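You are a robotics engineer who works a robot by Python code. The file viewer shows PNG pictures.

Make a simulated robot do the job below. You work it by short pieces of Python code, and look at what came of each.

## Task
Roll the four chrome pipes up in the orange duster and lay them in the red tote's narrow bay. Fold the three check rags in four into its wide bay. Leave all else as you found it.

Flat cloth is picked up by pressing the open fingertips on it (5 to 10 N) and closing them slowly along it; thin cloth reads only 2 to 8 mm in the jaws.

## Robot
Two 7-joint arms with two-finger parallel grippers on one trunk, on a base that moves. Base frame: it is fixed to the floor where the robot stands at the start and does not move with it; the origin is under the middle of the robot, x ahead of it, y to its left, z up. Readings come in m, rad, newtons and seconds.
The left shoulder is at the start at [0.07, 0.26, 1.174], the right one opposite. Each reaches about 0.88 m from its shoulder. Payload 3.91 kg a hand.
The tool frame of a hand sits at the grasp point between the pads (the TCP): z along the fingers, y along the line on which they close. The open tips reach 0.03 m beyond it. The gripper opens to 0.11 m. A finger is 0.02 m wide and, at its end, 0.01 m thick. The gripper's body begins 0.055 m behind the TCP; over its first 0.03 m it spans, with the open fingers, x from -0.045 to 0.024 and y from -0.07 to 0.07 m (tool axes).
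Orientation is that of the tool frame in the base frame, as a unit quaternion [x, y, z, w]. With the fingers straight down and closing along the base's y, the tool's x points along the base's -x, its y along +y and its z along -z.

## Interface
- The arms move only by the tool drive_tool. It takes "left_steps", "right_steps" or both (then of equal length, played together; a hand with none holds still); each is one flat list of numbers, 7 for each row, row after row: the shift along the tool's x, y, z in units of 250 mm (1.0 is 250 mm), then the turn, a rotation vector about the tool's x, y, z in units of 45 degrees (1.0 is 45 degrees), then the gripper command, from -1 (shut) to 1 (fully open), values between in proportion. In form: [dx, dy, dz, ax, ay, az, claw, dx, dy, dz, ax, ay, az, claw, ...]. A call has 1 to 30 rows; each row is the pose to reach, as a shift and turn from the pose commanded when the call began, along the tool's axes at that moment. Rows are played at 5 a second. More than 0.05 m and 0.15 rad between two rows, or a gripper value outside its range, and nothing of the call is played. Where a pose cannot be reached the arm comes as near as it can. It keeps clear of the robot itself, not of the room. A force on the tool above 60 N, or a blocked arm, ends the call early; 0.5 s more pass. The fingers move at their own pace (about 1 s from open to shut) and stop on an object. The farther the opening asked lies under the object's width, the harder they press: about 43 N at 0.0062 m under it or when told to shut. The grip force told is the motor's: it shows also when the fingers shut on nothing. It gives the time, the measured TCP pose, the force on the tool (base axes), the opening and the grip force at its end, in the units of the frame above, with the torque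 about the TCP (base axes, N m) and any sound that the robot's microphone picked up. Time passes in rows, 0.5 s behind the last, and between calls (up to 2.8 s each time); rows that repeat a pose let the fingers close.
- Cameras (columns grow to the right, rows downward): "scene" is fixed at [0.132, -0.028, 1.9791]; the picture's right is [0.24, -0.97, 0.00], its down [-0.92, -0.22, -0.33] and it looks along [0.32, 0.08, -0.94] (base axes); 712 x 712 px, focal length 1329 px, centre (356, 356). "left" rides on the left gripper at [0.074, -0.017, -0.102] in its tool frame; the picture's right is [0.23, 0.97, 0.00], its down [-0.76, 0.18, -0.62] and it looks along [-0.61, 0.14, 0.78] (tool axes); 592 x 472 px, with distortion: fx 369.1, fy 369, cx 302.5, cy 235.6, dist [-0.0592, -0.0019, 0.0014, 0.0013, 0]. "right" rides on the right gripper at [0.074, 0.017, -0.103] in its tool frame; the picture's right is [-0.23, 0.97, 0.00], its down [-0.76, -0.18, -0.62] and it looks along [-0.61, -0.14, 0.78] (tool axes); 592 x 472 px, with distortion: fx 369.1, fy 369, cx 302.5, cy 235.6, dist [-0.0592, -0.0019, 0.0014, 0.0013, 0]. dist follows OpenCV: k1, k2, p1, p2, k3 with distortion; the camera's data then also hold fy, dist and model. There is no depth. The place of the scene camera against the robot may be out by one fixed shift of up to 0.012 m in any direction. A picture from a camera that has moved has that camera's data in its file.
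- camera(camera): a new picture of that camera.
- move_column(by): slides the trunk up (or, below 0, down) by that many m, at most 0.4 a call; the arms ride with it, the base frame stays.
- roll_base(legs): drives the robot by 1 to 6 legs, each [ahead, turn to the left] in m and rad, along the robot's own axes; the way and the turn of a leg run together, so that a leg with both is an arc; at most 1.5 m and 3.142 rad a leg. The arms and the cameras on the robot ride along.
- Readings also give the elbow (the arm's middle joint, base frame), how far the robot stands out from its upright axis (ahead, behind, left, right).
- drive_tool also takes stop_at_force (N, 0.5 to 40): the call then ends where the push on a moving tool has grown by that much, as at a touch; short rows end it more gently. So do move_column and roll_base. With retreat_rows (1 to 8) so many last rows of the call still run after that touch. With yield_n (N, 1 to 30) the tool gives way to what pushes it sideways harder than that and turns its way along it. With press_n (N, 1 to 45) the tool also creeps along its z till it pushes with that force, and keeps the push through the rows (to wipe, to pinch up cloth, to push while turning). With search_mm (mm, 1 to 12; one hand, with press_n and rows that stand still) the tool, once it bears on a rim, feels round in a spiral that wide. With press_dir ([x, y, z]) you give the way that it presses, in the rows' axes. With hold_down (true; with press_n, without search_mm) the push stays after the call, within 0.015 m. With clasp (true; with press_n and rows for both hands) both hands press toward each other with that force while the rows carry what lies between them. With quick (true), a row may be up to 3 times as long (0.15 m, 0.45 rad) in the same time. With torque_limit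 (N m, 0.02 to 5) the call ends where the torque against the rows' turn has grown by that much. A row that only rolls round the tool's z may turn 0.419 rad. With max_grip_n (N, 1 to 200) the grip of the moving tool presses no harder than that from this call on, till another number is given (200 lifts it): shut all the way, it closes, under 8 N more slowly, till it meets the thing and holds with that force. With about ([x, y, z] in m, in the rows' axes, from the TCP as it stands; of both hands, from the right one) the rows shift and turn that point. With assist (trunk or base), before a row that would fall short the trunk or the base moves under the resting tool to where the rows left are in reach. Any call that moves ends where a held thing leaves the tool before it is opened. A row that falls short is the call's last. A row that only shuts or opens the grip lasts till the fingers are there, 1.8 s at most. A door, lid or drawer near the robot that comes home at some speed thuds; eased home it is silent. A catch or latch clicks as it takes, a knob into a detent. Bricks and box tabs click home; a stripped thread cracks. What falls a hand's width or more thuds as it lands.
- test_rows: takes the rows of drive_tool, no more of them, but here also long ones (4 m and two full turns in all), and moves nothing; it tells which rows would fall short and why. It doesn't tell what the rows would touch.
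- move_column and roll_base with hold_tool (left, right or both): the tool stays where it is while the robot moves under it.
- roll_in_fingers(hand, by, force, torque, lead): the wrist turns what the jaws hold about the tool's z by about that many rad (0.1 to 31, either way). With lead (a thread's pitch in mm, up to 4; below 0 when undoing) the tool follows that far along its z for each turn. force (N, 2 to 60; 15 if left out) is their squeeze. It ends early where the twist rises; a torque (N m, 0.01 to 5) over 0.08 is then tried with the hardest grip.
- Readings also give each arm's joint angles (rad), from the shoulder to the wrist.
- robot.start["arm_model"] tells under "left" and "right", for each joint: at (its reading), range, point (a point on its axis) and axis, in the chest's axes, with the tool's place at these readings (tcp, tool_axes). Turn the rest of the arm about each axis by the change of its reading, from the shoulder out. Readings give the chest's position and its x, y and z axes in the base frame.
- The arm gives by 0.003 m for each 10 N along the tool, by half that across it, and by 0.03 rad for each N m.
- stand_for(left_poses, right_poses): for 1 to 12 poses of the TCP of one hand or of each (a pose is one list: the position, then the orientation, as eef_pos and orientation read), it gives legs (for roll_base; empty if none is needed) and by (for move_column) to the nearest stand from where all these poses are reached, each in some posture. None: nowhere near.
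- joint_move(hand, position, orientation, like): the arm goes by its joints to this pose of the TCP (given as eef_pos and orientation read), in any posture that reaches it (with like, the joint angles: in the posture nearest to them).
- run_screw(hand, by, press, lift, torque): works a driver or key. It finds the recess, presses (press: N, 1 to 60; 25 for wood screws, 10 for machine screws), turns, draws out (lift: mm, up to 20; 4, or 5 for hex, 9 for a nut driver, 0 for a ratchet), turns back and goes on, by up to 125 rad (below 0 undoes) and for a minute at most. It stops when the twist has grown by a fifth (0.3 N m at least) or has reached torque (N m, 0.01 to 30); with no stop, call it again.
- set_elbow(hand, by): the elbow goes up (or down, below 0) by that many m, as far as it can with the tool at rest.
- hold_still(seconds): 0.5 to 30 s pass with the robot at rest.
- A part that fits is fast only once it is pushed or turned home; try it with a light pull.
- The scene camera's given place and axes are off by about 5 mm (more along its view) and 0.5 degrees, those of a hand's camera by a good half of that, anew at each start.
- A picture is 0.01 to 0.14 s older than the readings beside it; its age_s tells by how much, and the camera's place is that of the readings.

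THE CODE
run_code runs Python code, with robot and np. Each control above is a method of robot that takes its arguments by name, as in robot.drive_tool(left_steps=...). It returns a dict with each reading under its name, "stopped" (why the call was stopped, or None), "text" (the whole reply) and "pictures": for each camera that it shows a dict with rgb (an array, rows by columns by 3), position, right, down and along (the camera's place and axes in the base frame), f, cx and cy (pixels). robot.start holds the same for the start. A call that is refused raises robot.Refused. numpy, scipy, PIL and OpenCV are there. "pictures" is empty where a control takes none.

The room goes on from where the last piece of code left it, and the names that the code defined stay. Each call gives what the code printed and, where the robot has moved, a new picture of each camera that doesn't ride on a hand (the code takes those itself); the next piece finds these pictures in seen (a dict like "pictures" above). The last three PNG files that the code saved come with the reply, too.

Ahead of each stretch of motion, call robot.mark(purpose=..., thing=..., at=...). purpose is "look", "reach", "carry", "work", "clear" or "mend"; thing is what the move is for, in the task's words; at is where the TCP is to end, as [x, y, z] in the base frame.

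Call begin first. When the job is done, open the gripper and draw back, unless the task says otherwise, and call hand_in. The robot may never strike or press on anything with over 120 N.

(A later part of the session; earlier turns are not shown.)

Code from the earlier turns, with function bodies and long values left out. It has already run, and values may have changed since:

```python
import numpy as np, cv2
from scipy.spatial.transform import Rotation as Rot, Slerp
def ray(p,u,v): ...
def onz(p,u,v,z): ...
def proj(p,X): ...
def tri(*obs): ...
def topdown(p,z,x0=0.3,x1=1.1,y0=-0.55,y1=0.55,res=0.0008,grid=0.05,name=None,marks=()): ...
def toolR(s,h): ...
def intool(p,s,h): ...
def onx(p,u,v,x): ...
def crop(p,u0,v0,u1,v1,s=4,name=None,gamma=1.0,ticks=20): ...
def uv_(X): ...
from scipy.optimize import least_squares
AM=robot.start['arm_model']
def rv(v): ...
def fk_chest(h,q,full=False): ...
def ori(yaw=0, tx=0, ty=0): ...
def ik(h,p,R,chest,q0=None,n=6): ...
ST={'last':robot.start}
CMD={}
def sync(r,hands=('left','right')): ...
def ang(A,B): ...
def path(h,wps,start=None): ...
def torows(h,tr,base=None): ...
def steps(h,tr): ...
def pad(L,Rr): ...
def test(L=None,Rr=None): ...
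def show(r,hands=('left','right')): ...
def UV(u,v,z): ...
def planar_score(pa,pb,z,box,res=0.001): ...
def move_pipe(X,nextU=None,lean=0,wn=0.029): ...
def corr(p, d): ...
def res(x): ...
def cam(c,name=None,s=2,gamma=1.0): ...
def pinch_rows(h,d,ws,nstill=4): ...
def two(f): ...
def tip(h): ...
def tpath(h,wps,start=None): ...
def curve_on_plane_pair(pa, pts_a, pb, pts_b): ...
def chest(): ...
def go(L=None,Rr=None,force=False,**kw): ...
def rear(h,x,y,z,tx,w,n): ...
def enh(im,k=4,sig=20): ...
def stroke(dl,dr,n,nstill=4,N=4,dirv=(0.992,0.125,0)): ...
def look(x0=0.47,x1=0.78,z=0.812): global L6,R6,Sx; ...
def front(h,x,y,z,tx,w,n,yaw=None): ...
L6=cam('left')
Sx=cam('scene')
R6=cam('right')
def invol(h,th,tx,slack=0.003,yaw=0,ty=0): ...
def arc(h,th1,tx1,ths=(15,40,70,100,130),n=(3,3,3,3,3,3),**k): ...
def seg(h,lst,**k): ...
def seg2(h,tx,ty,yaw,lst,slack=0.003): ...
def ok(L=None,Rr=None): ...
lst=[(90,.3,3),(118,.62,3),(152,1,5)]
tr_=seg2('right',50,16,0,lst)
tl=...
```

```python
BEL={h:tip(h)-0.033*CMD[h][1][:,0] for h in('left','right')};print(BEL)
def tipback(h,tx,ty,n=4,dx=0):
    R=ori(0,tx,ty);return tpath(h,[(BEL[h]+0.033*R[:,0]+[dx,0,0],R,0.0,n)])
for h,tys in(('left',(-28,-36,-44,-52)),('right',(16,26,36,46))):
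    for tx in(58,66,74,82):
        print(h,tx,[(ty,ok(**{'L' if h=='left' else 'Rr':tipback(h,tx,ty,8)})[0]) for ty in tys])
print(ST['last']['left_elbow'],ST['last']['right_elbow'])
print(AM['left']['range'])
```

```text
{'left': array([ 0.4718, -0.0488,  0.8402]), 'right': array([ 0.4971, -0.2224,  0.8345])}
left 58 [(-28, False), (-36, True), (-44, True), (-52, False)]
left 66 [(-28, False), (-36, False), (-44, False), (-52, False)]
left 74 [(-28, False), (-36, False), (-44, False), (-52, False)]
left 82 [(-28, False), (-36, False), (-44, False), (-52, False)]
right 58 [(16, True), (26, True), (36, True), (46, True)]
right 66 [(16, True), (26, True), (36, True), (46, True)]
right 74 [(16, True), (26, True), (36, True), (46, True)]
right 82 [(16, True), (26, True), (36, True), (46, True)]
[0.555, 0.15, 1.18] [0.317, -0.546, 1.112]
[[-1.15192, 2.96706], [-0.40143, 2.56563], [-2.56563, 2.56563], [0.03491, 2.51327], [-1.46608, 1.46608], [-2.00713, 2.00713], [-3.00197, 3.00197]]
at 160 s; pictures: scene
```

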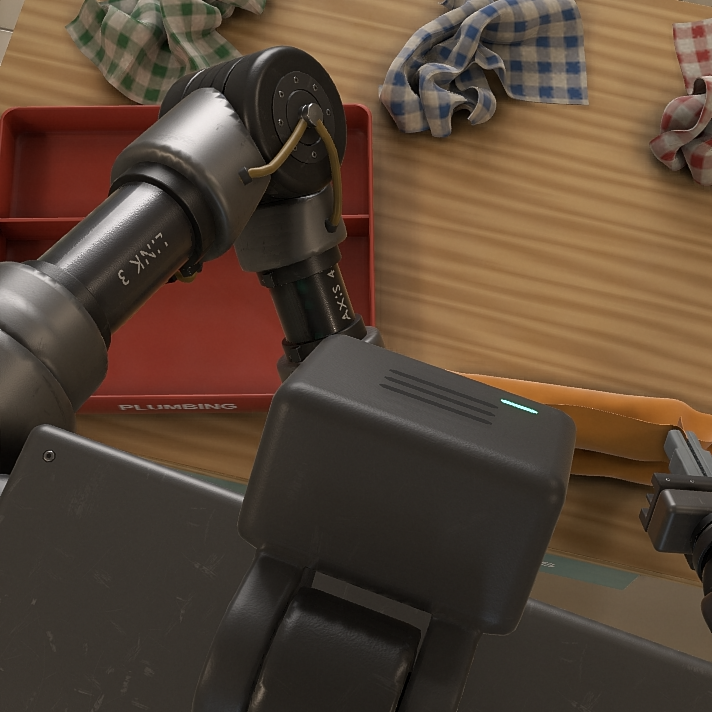

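```python
def selfmotion(h,p,R,q0,ch,j=1,vals=None):
    cp,cy=ch;C=rv([0,0,cy]);pl=C.T@(np.array(p)-cp);Rl=C.T@R;q=np.array(q0,float);out=[]
    for v in vals:
        def f(x):
            a,B=fk_chest(h,x);return np.r_[(a-pl)*10,Rot.from_matrix(B@Rl.T).as_rotvec(),x[j]-v]
        r=least_squares(f,q);q=r.x;out.append((np.linalg.norm(r.fun),q.copy()))
    return out
np.set_printoptions(precision=3,suppress=True,linewidth=160)
q0=ST['last']['left_joint angles']
for e,q in selfmotion('left',CMD['left'][0],CMD['left'][1],q0,chest(),0,np.arange(1.2,-0.2,-0.15)): print(round(e,3),q)
for ty in(-28,-40):
  t=tipback('left',92,ty)[-1];print('ty',ty)
  for e,q in selfmotion('left',t[0],t[1],q0,chest(),0,np.arange(1.0,-0.5,-0.15)): print(round(e,3),q)
```

```text
0.0 [ 1.2   -0.068 -2.381  2.068 -0.898 -1.623  0.283]
0.0 [ 1.05   0.014 -2.162  2.041 -1.346 -1.666  0.457]
0.0 [ 0.9    0.072 -1.962  2.014 -1.676 -1.724  0.543]
0.0 [ 0.75   0.111 -1.761  1.99  -1.929 -1.789  0.563]
0.0 [ 0.6    0.127 -1.555  1.969 -2.135 -1.856  0.536]
0.0 [ 0.45   0.116 -1.341  1.951 -2.316 -1.922  0.476]
0.0 [ 0.3    0.073 -1.114  1.934 -2.489 -1.987  0.389]
0.0 [ 0.15  -0.014 -0.864  1.919 -2.672 -2.049  0.27 ]
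0.0 [ 0.    -0.174 -0.555  1.906 -2.896 -2.105  0.095]
0.031 [-0.123 -0.536 -0.017  1.898 -3.279 -2.141 -0.24 ]
ty -28
0.006 [ 0.995 -0.505 -3.131  1.714  0.054 -2.272 -0.334]
0.0 [ 0.85  -0.795 -3.743  1.659  0.864 -2.362 -0.68 ]
0.0 [ 0.7   -0.878 -4.06   1.616  1.155 -2.445 -0.795]
0.0 [ 0.55  -0.918 -4.337  1.576  1.36  -2.529 -0.867]
0.0 [ 0.4   -0.932 -4.601  1.537  1.53  -2.617 -0.917]
0.0 [ 0.25  -0.924 -4.866  1.496  1.686 -2.716 -0.952]
0.0 [ 0.1   -0.891 -5.148  1.45   1.846 -2.835 -0.971]
0.0 [-0.05  -0.819 -5.474  1.39   2.037 -2.998 -0.968]
0.0 [-0.2   -0.6   -6.038  1.253  2.434 -3.351 -0.846]
0.128 [-0.234 -0.521 -6.217  1.282  2.613 -3.388 -0.727]
ty -40
0.0 [ 1.    -0.364 -2.968  1.734 -0.578 -2.28   0.081]
0.0 [ 0.85  -0.099 -2.53   1.647 -1.267 -2.445  0.343]
0.0 [ 0.7    0.034 -2.228  1.569 -1.639 -2.625  0.442]
0.0 [ 0.55   0.111 -1.948  1.498 -1.913 -2.812  0.471]
0.0 [ 0.4    0.143 -1.672  1.429 -2.147 -3.     0.448]
0.0 [ 0.25   0.132 -1.386  1.358 -2.379 -3.191  0.375]
0.0 [ 0.1    0.069 -1.071  1.281 -2.651 -3.381  0.226]
0.0 [-0.05  -0.069 -0.69   1.216 -3.042 -3.525 -0.073]
0.002 [-0.198 -0.45   0.049  1.334 -3.821 -3.253 -0.649]
0.14 [-0.22  -0.455  0.039  1.39  -3.79  -3.205 -0.628]
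at 160 s; pictures: none, as the robot has not moved
```

```python
tl=tipback('left',58,-38,7,dx=0.002)
for tx,ty in[(96,20),(92,20),(92,30),(88,20)]:
    tr_=tipback('right',tx,ty,7,dx=-0.002);o,txt=ok(tl,tr_);print(tx,ty,txt[:150])
    if o: break
assert o
robot.mark(purpose='work',thing='orange duster',at=[float(a) for a in np.round(tr_[-1][0],3)])
r=go(tl,tr_);look(x0=0.42,x1=0.62)
```

```text
96 20 every row is in reach
t 162.2 stopped: None | ["left joints allow a turn about the tool's z of: [0.0, -2.269]", "right joints allow a turn about the tool's z of: [5.934, -0.524]"]
  left [ 0.471 -0.029  0.878] err [ 0.     0.001 -0.002] 0.004 F [-0.5, -0.2, 0.2] w 0.0022 27.6 q [1.145, -0.171, -2.567, 1.986, -1.183, -1.887, 0.651]
  right [ 0.464 -0.233  0.863] err [ 0.001 -0.001 -0.001] 0.011 F [0.0, 0.6, 0.2] w 0.0022 25.5 q [0.176, 0.665, -1.688, 1.616, 1.269, 0.213, -2.534]
at 162 s; pictures: scene, l.png, r.png, a.png
```

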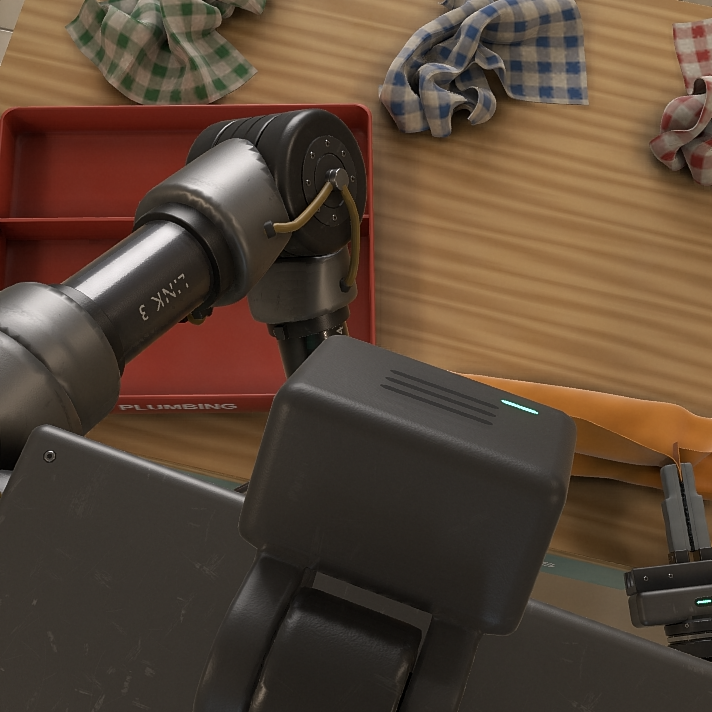

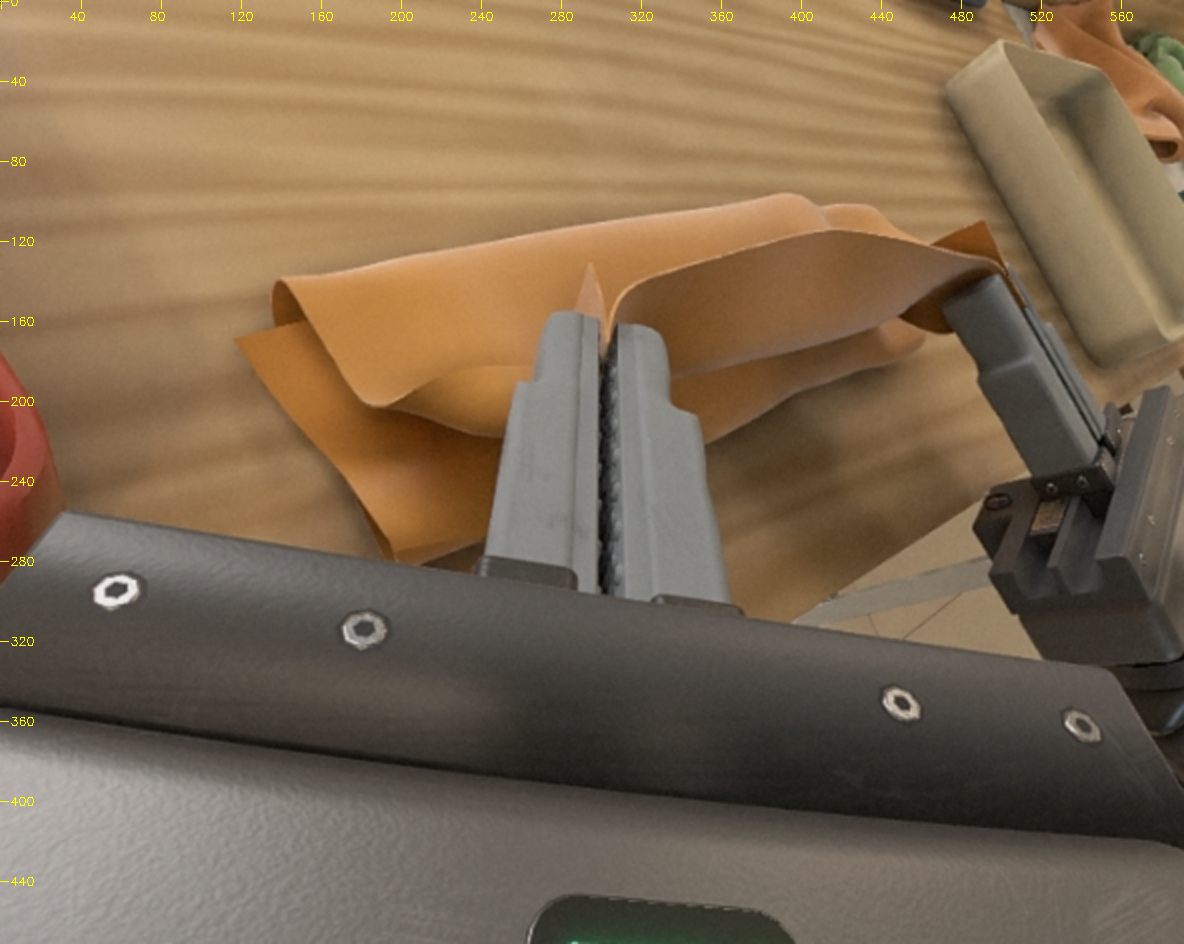

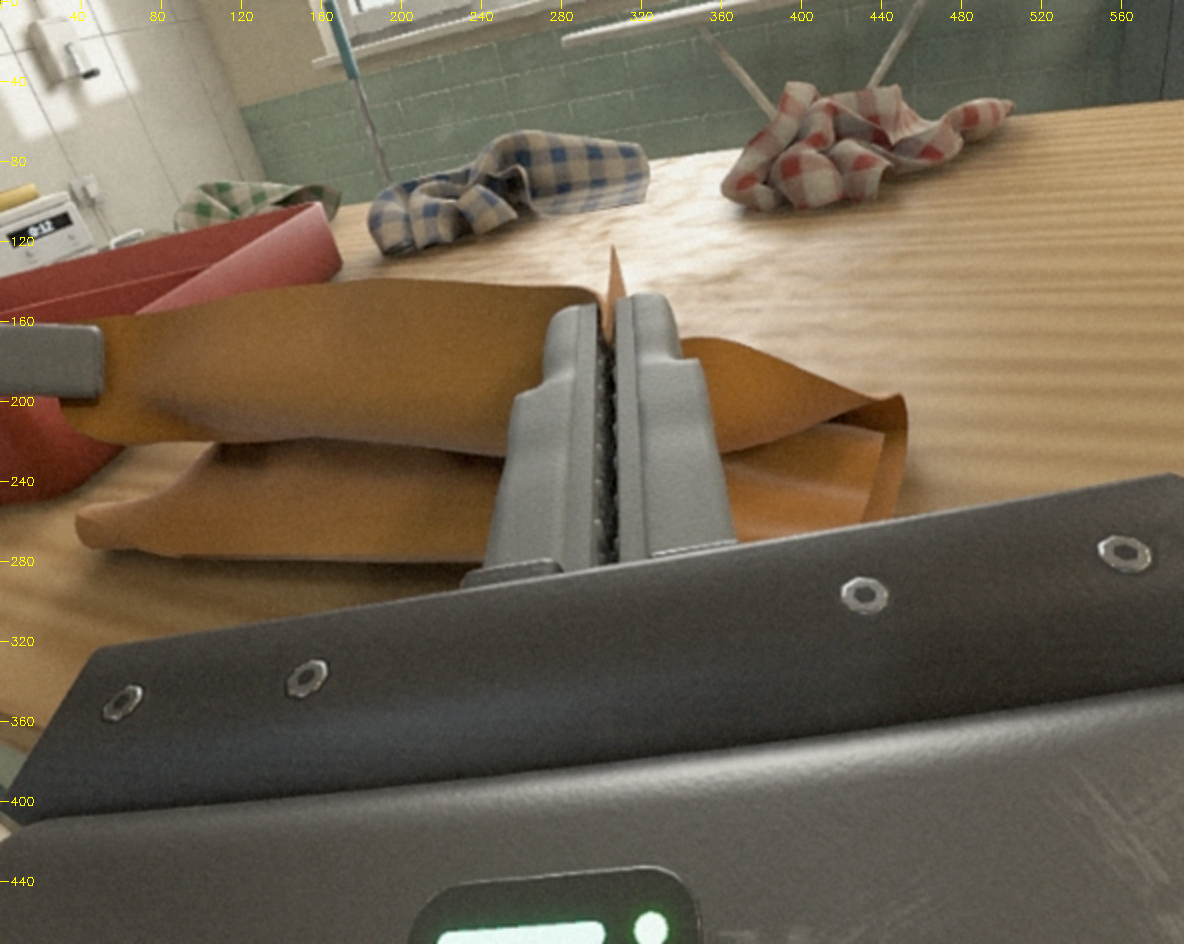

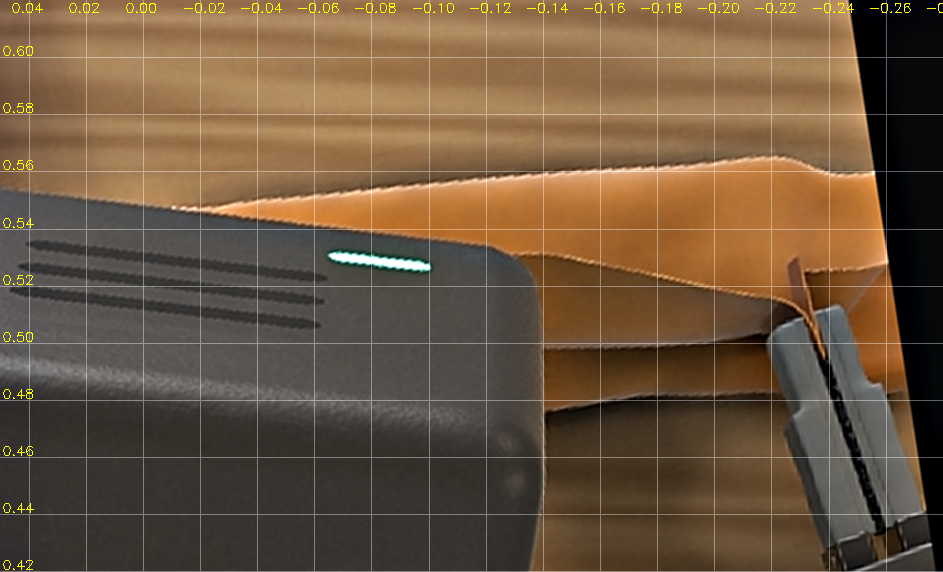

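```python
p,R,w=CMD['right'];pl,Rl,wl=CMD['left']
a=p+[-0.006,-0.008,-0.002]
tr_=path('right',[(a,R,0.0,2)])+[(a,R,0.006)]
tr_+=path('right',[(a+[-0.02,-0.002,0.0],R,0.008,2),(a+[-0.055,-0.012,0.012],R,0.02,3)],start=(a,R,0.006))
tl=path('left',[(pl+[0,0.003,-0.004],Rl,0.0,2)])
o,txt=ok(tl,tr_);print(txt);assert o
robot.mark(purpose='clear',thing='orange duster',at=[float(a) for a in np.round(tr_[-1][0],3)])
r=go(tl,tr_);look(x0=0.42,x1=0.62)
```

```text
every row is in reach
t 164.2 stopped: None | ["left joints allow a turn about the tool's z of: [0.0, -2.269]", "right joints allow a turn about the tool's z of: [5.934, -0.349]"]
  left [ 0.471 -0.027  0.875] err [-0.     0.001 -0.002] 0.009 F [-0.5, -0.2, -0.3] w 0.0022 27.7 q [1.131, -0.168, -2.571, 1.97, -1.234, -1.897, 0.696]
  right [ 0.403 -0.254  0.874] err [ 0.    -0.001 -0.001] 0.006 F [-0.2, 0.6, 0.1] w 0.0202 0.0 q [-0.023, 0.75, -1.553, 1.723, 1.229, 0.351, -2.615]
at 164 s; pictures: scene, l.png, r.png, a.png
```

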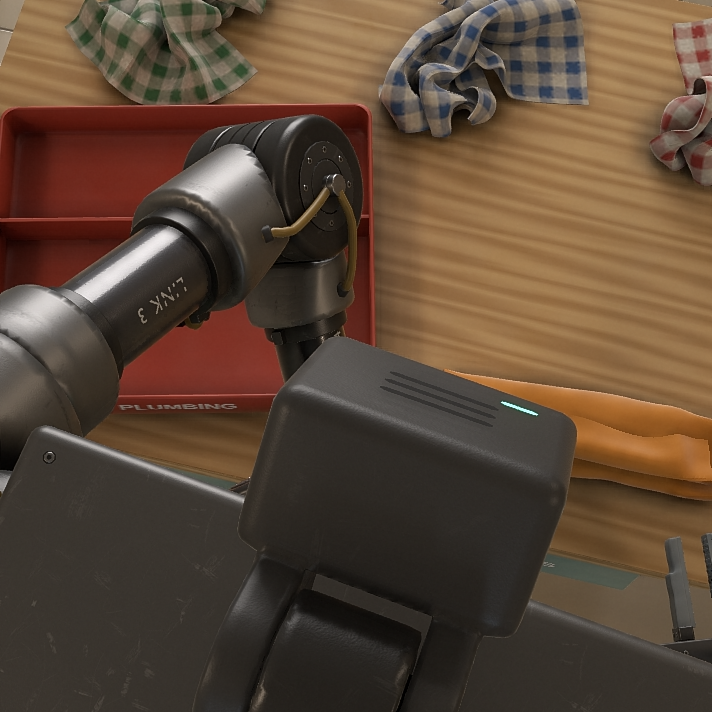

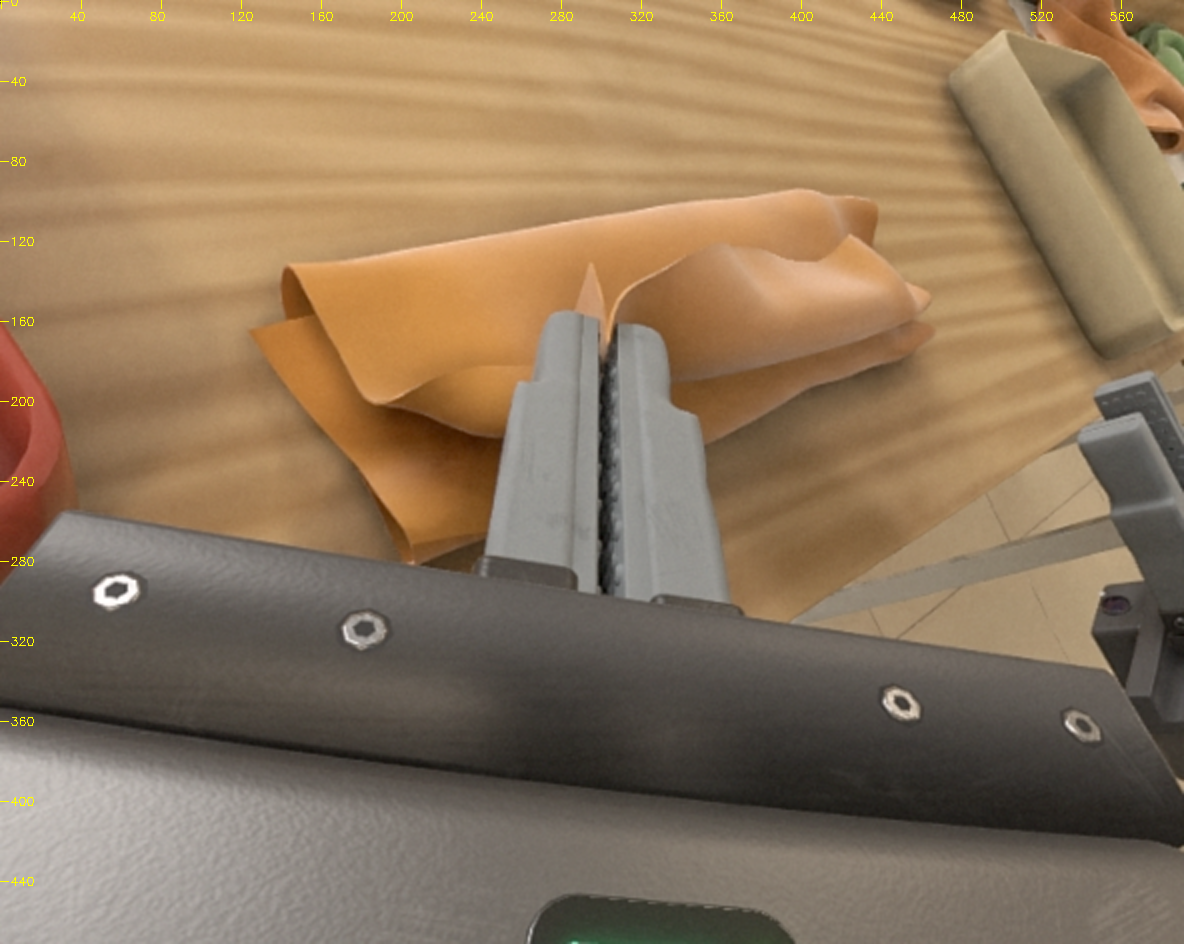

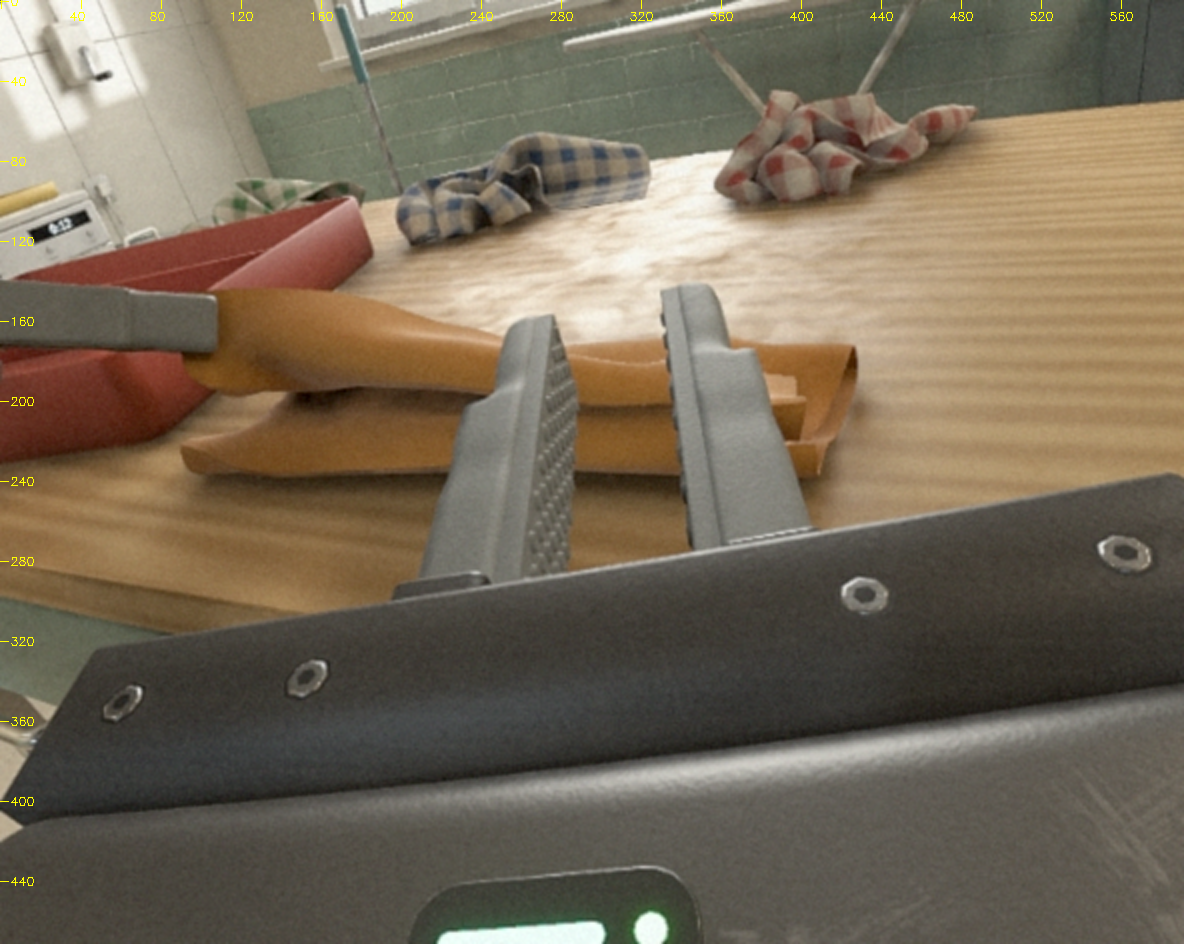

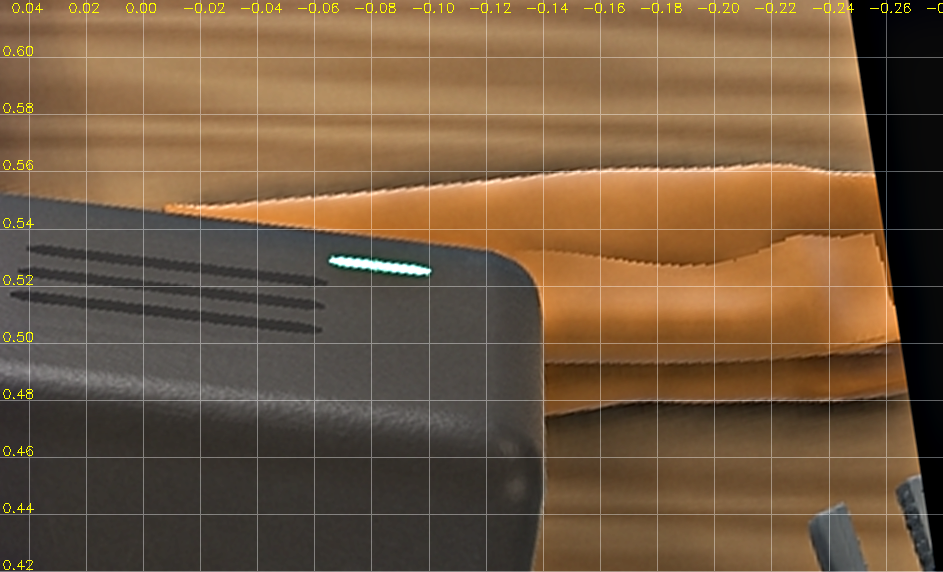

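```python
def ray(p,u,v):
    a=onz(p,u,v,0.8);o=np.array(p['position']);d=np.array(a)-o;return o,d/np.linalg.norm(d)
so=np.array(Sx['position'])
ey=[-0.26,-0.23,-0.21,-0.19,-0.16,-0.135,-0.1,-0.05];ex=[0.538,0.537,0.531,0.527,0.530,0.532,0.530,0.52]
for u,v in[(315,145),(330,136),(345,128),(361,122),(380,126),(400,130),(412,126),(424,117),(455,142)]:
    o,d=ray(L6,u,v);ts=np.linspace(0.1,0.4,600);P=o+ts[:,None]*d;P=P[P[:,2]>0.8]
    Q=so+(P-so)*((0.812-so[2])/(P[:,2]-so[2]))[:,None]
    e=np.abs(Q[:,0]-np.interp(Q[:,1],ey,ex));i=np.argmin(e);print(u,v,P[i],round(e[i],4))
print(tip('left'),tip('right'))
crop(L6,280,80,480,230,s=5,name='l.png');crop(R6,80,120,440,260,s=3,name='r.png',gamma=0.8)
```

```text
Traceback (most recent call last):
  File "code2", line 12, in onz
    o,d=ray(p,u,v); return o+d*(z-o[2])/d[2]
        ~~~^^^^^^^
  File "code65", line 3, in ray
    a=onz(p,u,v,0.8);o=np.array(p['position']);d=np.array(a)-o;return o,d/np.linalg.norm(d)
  File "code2", line 12, in onz
    o,d=ray(p,u,v); return o+d*(z-o[2])/d[2]
        ~~~^^^^^^^
  File "code65", line 3, in ray
    a=onz(p,u,v,0.8);o=np.array(p['position']);d=np.array(a)-o;return o,d/np.linalg.norm(d)
RecursionError: maximum recursion depth exceeded
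at 164 s; pictures: none, as the robot has not moved
```

```python
import linecache
src=''.join(linecache.getlines('code2'));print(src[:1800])
import re
m=re.search(r'def ray\(.*?(?=\ndef )',src,re.S);exec(m.group(0))
for u,v in[(315,145),(330,136),(345,128),(361,122),(380,126),(400,130),(412,126),(424,117),(455,142)]:
    o,d=ray(L6,u,v);d=d/np.linalg.norm(d);ts=np.linspace(0.1,0.4,600);P=o+ts[:,None]*d;P=P[P[:,2]>0.8]
    Q=so+(P-so)*((0.812-so[2])/(P[:,2]-so[2]))[:,None]
    e=np.abs(Q[:,0]-np.interp(Q[:,1],ey,ex));i=np.argmin(e);print(u,v,P[i],round(e[i],4))
print(tip('left'),tip('right'))
crop(L6,280,80,480,230,s=5,name='l.png');crop(R6,80,120,440,260,s=3,name='r.png',gamma=0.8)
```

```text
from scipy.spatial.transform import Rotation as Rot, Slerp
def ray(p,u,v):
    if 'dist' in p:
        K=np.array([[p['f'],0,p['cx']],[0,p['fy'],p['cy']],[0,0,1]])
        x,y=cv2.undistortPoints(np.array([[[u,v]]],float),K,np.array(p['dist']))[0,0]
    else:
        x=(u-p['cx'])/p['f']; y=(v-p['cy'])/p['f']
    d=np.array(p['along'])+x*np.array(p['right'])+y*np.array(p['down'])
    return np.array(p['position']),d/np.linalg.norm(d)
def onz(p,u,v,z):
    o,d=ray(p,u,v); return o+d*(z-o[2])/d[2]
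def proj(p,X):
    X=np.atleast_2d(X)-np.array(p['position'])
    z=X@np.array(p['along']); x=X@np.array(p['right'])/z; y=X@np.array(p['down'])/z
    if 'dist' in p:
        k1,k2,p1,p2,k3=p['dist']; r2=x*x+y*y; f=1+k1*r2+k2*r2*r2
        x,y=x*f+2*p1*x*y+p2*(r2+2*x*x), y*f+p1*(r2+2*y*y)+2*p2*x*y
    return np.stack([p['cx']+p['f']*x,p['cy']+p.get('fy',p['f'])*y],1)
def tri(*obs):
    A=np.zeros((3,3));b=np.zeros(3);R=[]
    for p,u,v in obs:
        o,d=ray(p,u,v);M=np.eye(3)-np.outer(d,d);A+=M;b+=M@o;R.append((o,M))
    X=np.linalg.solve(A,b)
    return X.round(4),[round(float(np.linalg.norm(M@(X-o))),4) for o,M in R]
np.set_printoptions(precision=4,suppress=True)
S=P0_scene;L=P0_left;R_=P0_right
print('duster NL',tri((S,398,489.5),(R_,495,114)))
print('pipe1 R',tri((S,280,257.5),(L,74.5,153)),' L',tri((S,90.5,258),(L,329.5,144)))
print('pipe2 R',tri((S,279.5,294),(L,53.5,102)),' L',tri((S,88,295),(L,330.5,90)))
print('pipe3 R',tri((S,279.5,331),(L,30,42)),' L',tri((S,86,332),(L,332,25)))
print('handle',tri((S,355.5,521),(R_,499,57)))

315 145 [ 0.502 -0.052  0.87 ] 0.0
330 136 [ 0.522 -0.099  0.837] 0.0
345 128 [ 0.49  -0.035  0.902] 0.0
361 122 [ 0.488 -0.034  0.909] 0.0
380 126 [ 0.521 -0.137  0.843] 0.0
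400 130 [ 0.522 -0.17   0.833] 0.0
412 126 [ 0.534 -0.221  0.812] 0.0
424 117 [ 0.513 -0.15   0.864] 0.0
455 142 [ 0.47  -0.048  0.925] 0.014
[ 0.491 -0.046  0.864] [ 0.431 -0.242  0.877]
at 164 s; pictures: l.png, r.png
```

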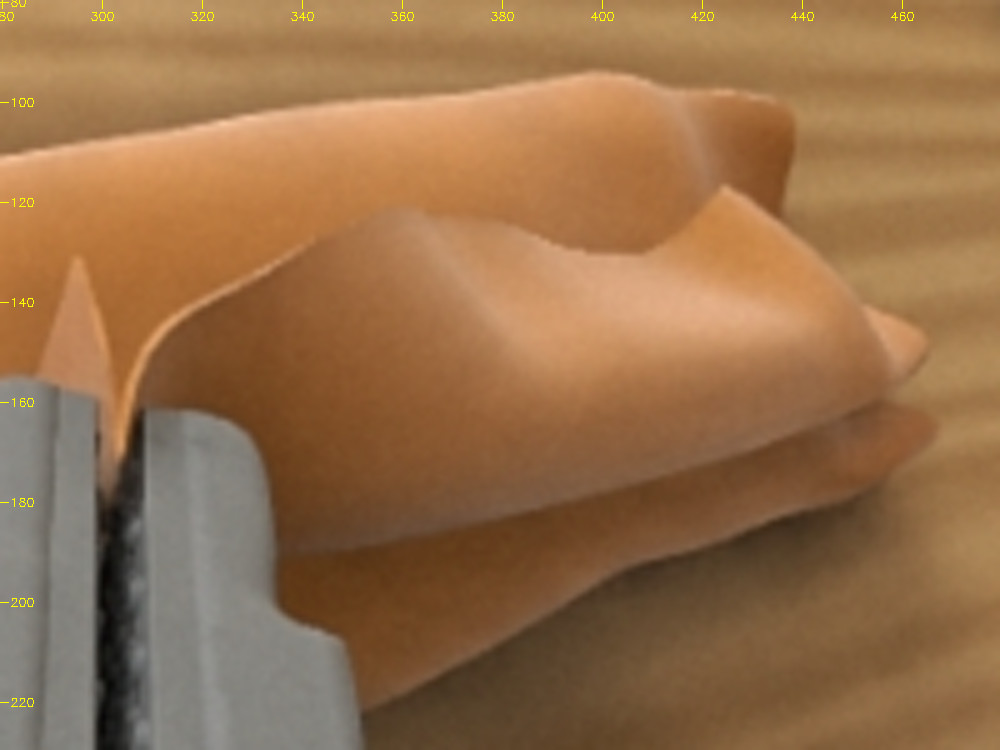

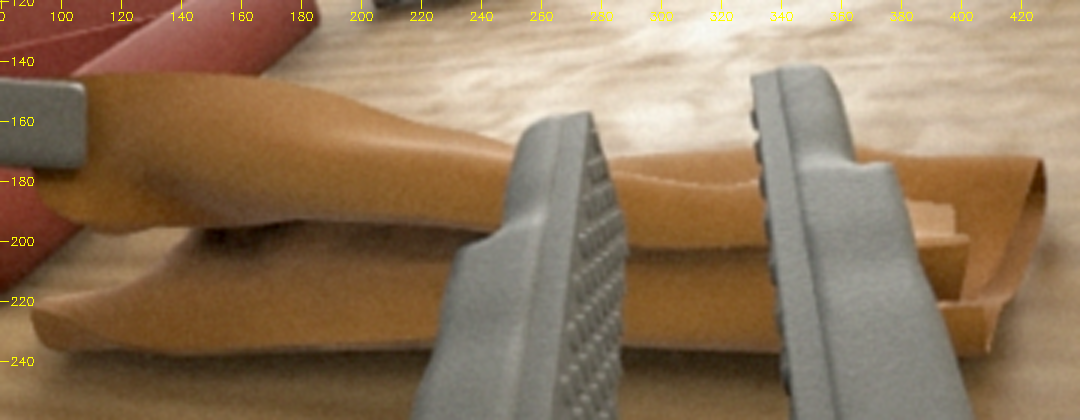

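```python
su=[108,130,150,170,190,210,230,250,285,320,335];sv=[144.5,144,144.5,146.5,151,158,163.5,169,176.5,181,180.5]
for u,v in[(315,145),(330,136),(345,128),(361,122),(380,126),(400,130)]:
    o,d=ray(L6,u,v);ts=np.linspace(0.13,0.35,600);P=o+ts[:,None]*d;P=P[P[:,2]>0.8]
    q=proj(R6,P);e=np.abs(q[:,1]-np.interp(q[:,0],su,sv));i=np.argmin(e);print(u,v,P[i],q[i],round(e[i],2))
for u,v in[(150,195),(180,193),(240,196),(310,202)]:
    o,d=ray(R6,u,v);print('belly',o+d*(0.493-o[0])/d[0])
for u,v in[(150,238),(220,236),(310,236)]: print('rear foot',onz(R6,u,v,0.803))
for u,v in[(150,131),(250,117),(330,102),(400,94)]: print('front',onz(L6,u,v,0.818))
```

```text
315 145 [ 0.5   -0.049  0.872] [114.298 144.359] 0.0
330 136 [ 0.505 -0.063  0.869] [131.375 144.098] 0.06
345 128 [ 0.51  -0.078  0.866] [152.062 144.662] 0.04
361 122 [ 0.518 -0.104  0.856] [188.383 150.638] 0.0
380 126 [ 0.523 -0.143  0.839] [240.234 166.311] 0.0
400 130 [ 0.523 -0.172  0.831] [276.64  174.704] 0.0
belly [ 0.493 -0.072  0.831]
belly [ 0.493 -0.104  0.832]
belly [ 0.493 -0.157  0.83 ]
belly [ 0.493 -0.209  0.825]
rear foot [ 0.473 -0.074  0.803]
rear foot [ 0.481 -0.137  0.803]
rear foot [ 0.487 -0.207  0.803]
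front [ 0.546 -0.008  0.818]
front [ 0.549 -0.066  0.818]
front [ 0.556 -0.133  0.818]
front [ 0.561 -0.217  0.818]
at 164 s; pictures: none, as the robot has not moved
```

```python
RA=ori(-90,-8,16)
Rm=Slerp([0,1],Rot.from_matrix([CMD['right'][1],RA]))
tr_=tpath('right',[((0.46,-0.225,0.915),Rm(0.3).as_matrix(),0.01,6),((0.535,-0.15,0.91),Rm(0.75).as_matrix(),0.0,7),((0.552,-0.098,0.868),RA,0.0,5),
   ((0.540,-0.094,0.832),RA,0.0,3),((0.510,-0.096,0.8305),ori(-90,-4,16),0.0,3),((0.489,-0.118,0.8295),ori(-90,2,14),0.0,3)])
test(None,tr_)
o,txt=ok(None,tr_);assert o
robot.mark(purpose='mend',thing='orange duster',at=[float(a) for a in np.round(tr_[-1][0],3)])
r=go(None,tr_);look(x0=0.42,x1=0.62)
```

```text
right 27 rows, max step (np.float64(0.0204), np.float64(0.178))
right hand would fall short: row 8, 9, 10, 11, 12, 13, 14, 15, 16, 17, 18, 19, 20, 21, 22, 23, 24, 25, 26, 27 (row 8: the arm would meet the robot's body; short by 0.01 m and 0.105 rad; another posture of the arm reaches the last pose; with assist the robot looks for a place from which the rows are in reach)
Traceback (most recent call last):
  File "code68", line 7, in <module>
    o,txt=ok(None,tr_);assert o
                              ^
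AssertionError
at 164 s; pictures: scene
```

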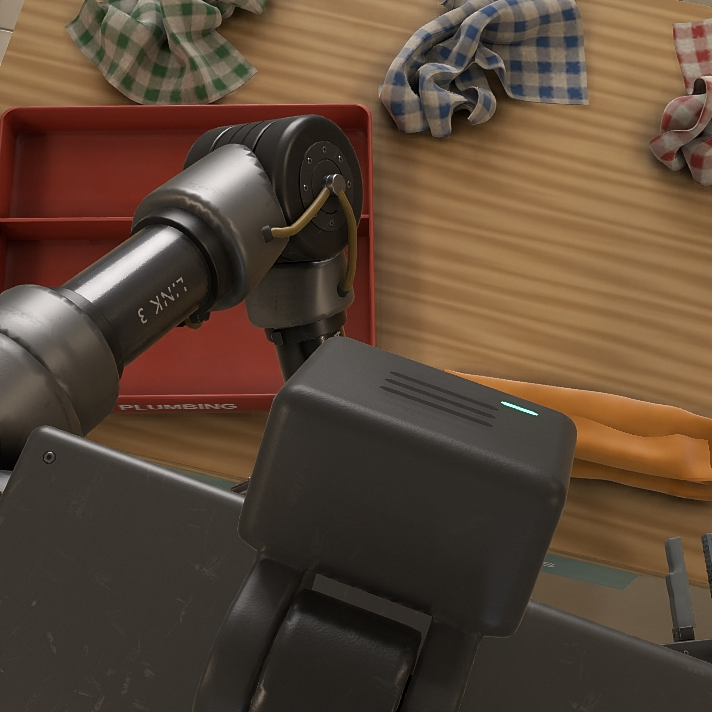

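```python
def way(mid,Rm,tyf,txf):
    RA=ori(-90,txf,tyf)
    return tpath('right',[(mid,Rm,0.005,9),((0.553,-0.125,0.895),RA,0.0,9),((0.552,-0.098,0.862),RA,0.0,2),
   ((0.540,-0.094,0.832),RA,0.0,3),((0.510,-0.096,0.8305),ori(-90,txf+3,tyf),0.0,3),((0.489,-0.118,0.8295),ori(-90,txf+7,tyf),0.0,3)])
for mid,Rm in[((0.51,-0.22,0.905),ori(-45,50,18)),((0.52,-0.22,0.905),ori(-45,50,35)),((0.52,-0.25,0.90),ori(-45,50,10)),((0.54,-0.2,0.90),ori(-45,55,45))]:
    for tyf,txf in[(16,-6),(30,-6),(40,0)]:
        t=way(mid,Rm,tyf,txf);print(mid,tyf,txf,steps('right',t),ok(None,t)[1][:260])
```

```text
(0.51, -0.22, 0.905) 16 -6 (np.float64(0.022), np.float64(0.207)) every row is in reach
(0.51, -0.22, 0.905) 30 -6 (np.float64(0.022), np.float64(0.219)) every row is in reach
(0.51, -0.22, 0.905) 40 0 (np.float64(0.022), np.float64(0.216)) every row is in reach
(0.52, -0.22, 0.905) 16 -6 (np.float64(0.022), np.float64(0.223)) every row is in reach
(0.52, -0.22, 0.905) 30 -6 (np.float64(0.022), np.float64(0.227)) every row is in reach
(0.52, -0.22, 0.905) 40 0 (np.float64(0.022), np.float64(0.218)) every row is in reach
(0.52, -0.25, 0.9) 16 -6 (np.float64(0.0221), np.float64(0.202)) every row is in reach
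(0.52, -0.25, 0.9) 30 -6 (np.float64(0.0221), np.float64(0.217)) every row is in reach
(0.52, -0.25, 0.9) 40 0 (np.float64(0.0221), np.float64(0.218)) every row is in reach
(0.54, -0.2, 0.9) 16 -6 (np.float64(0.0225), np.float64(0.247)) every row is in reach
(0.54, -0.2, 0.9) 30 -6 (np.float64(0.0225), np.float64(0.247)) every row is in reach
(0.54, -0.2, 0.9) 40 0 (np.float64(0.0225), np.float64(0.235)) every row is in reach
at 164 s; pictures: scene
```

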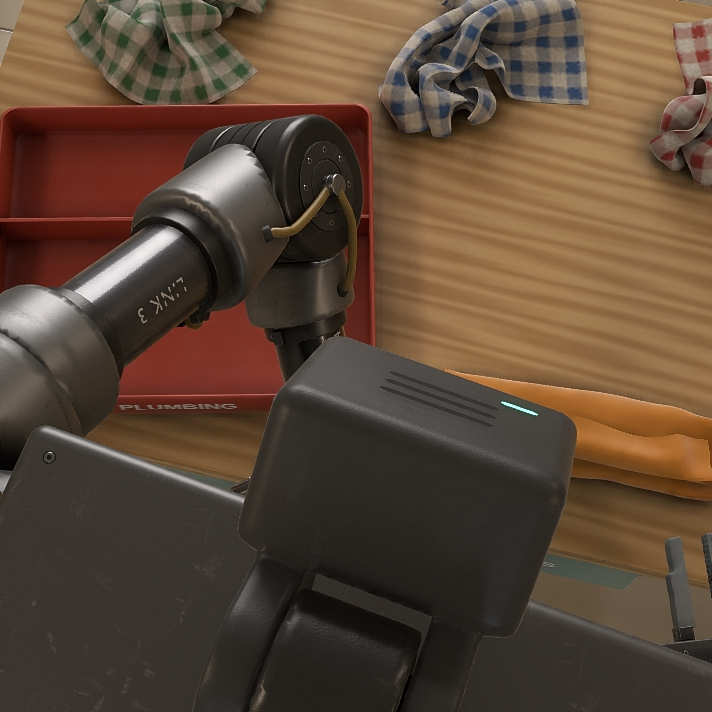

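```python
def resamp(L=None,Rr=None,dmax=0.045,amax=0.14):
    L,Rr=pad(L,Rr);T={h:[tuple(CMD[h])]+list(t) for h,t in(('left',L),('right',Rr)) if t}
    n=len(next(iter(T.values())))
    c=np.ones(n-1)
    for t in T.values():
        for i in range(n-1): c[i]=max(c[i],np.linalg.norm(t[i+1][0]-t[i][0])/dmax,ang(t[i][1],t[i+1][1])/amax)
    s=np.r_[0,np.cumsum(c)];m=int(np.ceil(s[-1]-1e-6));u=np.interp(np.linspace(0,s[-1],m+1)[1:],s,np.arange(n))
    out={}
    for h,t in T.items():
        P=np.array([a[0] for a in t]);W=np.array([a[2] for a in t]);sl=Slerp(np.arange(n),Rot.from_matrix(np.array([a[1] for a in t])))
        out[h]=[(np.array([np.interp(x,np.arange(n),P[:,k]) for k in range(3)]),sl(min(x,n-1)).as_matrix(),float(np.interp(x,np.arange(n),W))) for x in u]
    return out.get('left'),out.get('right')
def mark(purpose,thing,t): robot.mark(purpose=purpose,thing=thing,at=[float(a) for a in np.round(t[-1][0],3)])
_,tr_=resamp(None,way((0.51,-0.22,0.905),ori(-45,50,18),18,-6));print(len(tr_))
mark('mend','orange duster',tr_)
r=go(None,tr_);look(x0=0.42,x1=0.62)
```

```text
33
t 170.7 stopped: None | ["right joints allow a turn about the tool's z of: [1.92, -4.363]"]
  right [ 0.51  -0.107  0.859] err [-0.001 -0.001 -0.   ] 0.007 F [-0.2, 0.0, 0.0] w 0.0 30.2 q [1.183, 0.358, -1.806, 1.791, -0.974, -0.284, 1.201]
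t 171.9 stopped: None | ["right joints allow a turn about the tool's z of: [1.92, -4.363]"]
  right [ 0.488 -0.128  0.857] err [-0.001 -0.001 -0.001] 0.006 F [0.0, 0.6, 0.1] w 0.0 30.0 q [1.164, 0.436, -1.845, 1.918, -0.92, -0.415, 1.19]
at 172 s; pictures: scene, l.png, r.png, a.png
```

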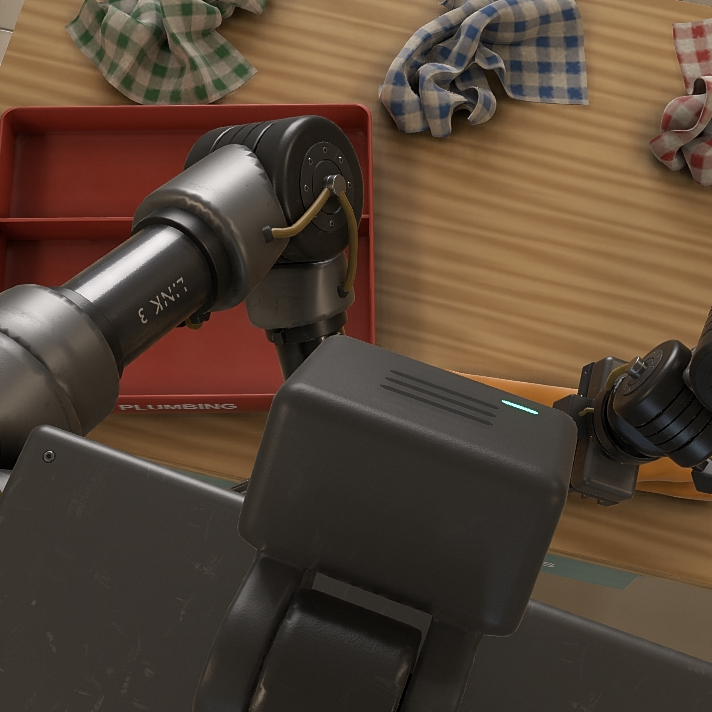

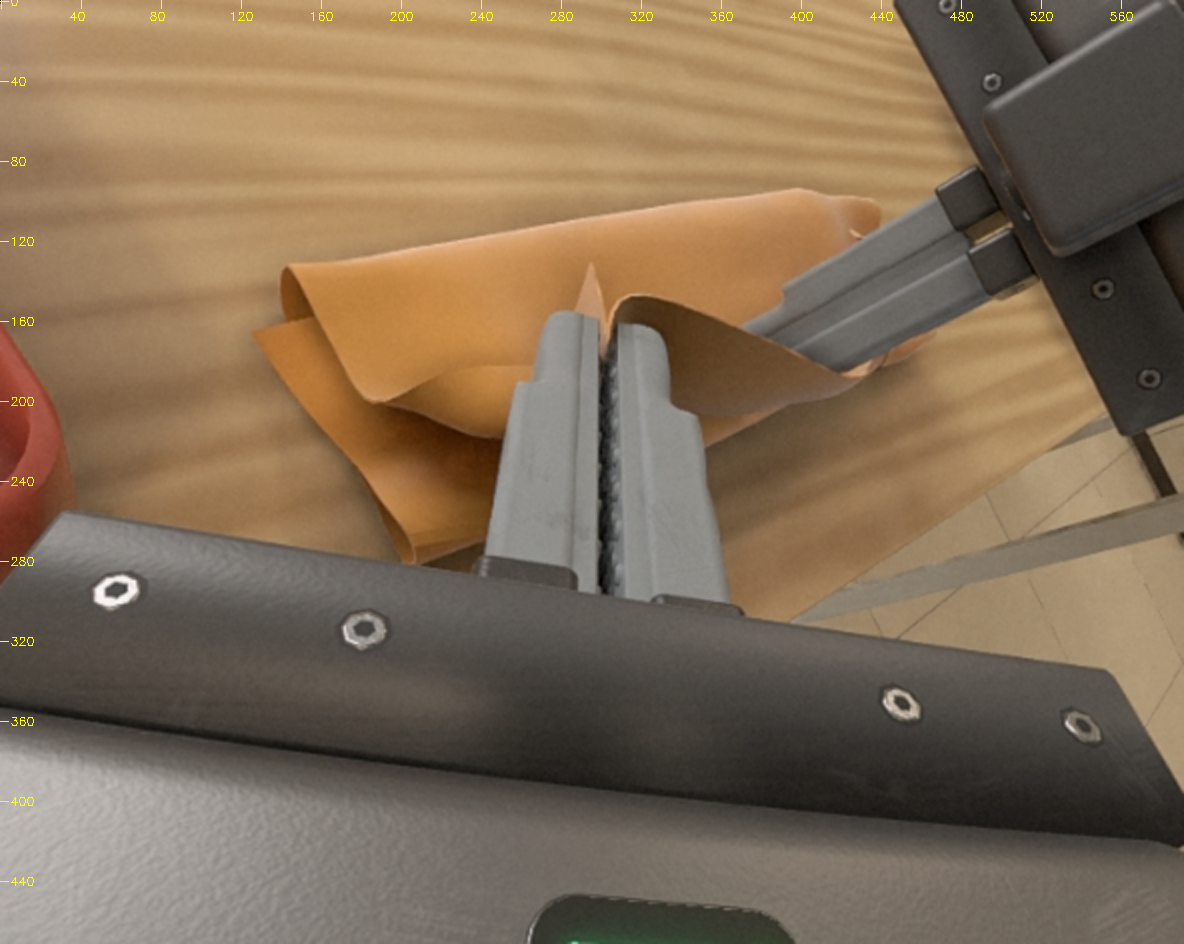

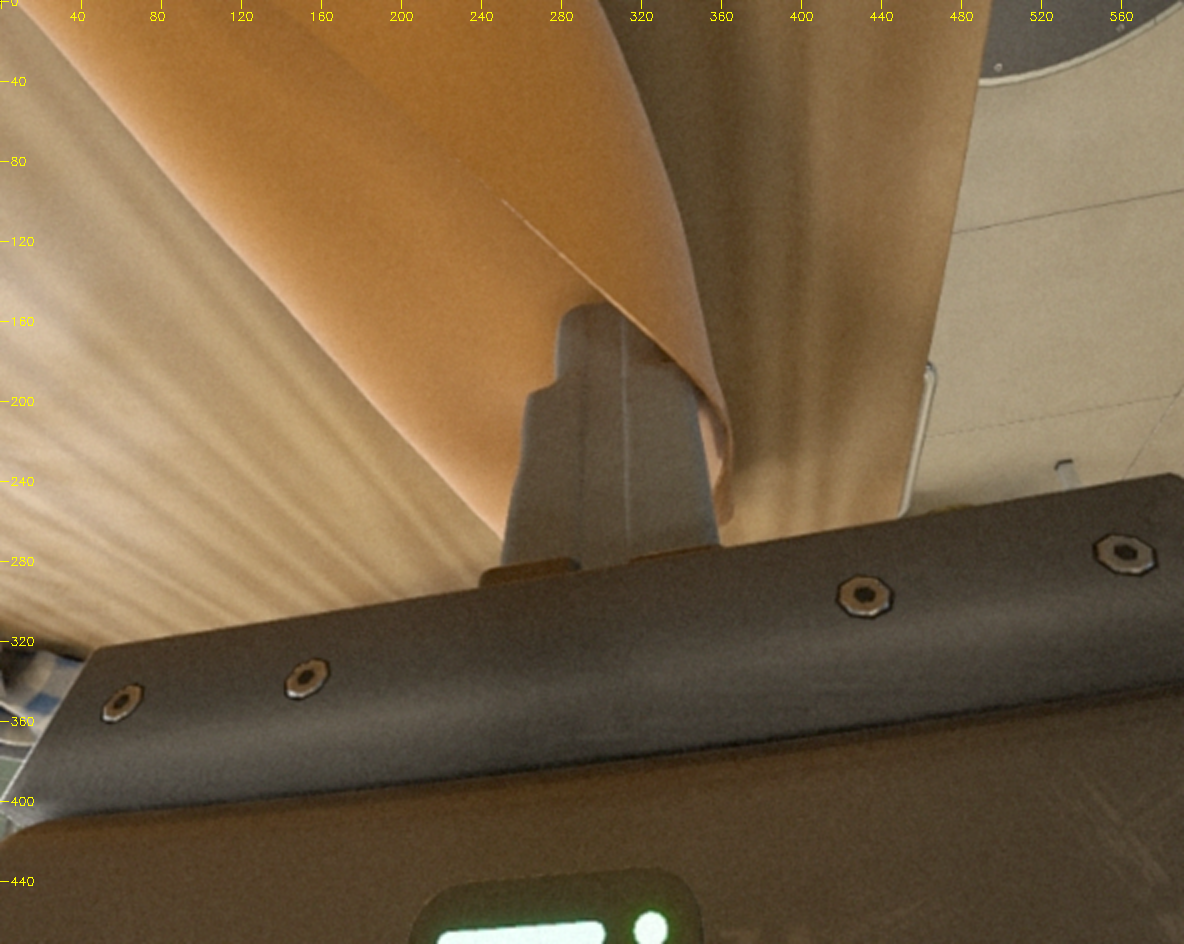

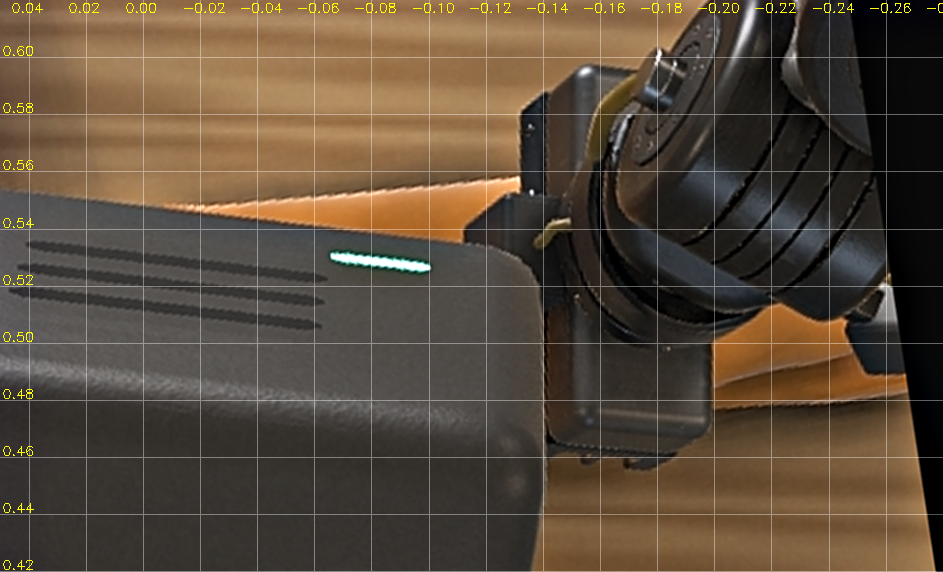

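```python
tr_=tpath('right',[((0.481,-0.15,0.828),ori(-90,4,8),0.0,3),((0.480,-0.19,0.827),ori(-90,6,2),0.0,3),((0.479,-0.225,0.825),ori(-90,8,0),0.0,3)])
mark('mend','orange duster',tr_)
r=go(None,tr_);look(x0=0.42,x1=0.62)
```

```text
t 174.2 stopped: None | ["right joints allow a turn about the tool's z of: [1.571, -4.538]"]
  right [ 0.475 -0.226  0.854] err [ 0.001 -0.001 -0.001] 0.006 F [-0.3, 0.4, -0.7] w 0.0 30.6 q [1.243, 0.463, -1.986, 2.047, -1.164, -0.649, 1.426]
at 174 s; pictures: scene, l.png, r.png, a.png
```

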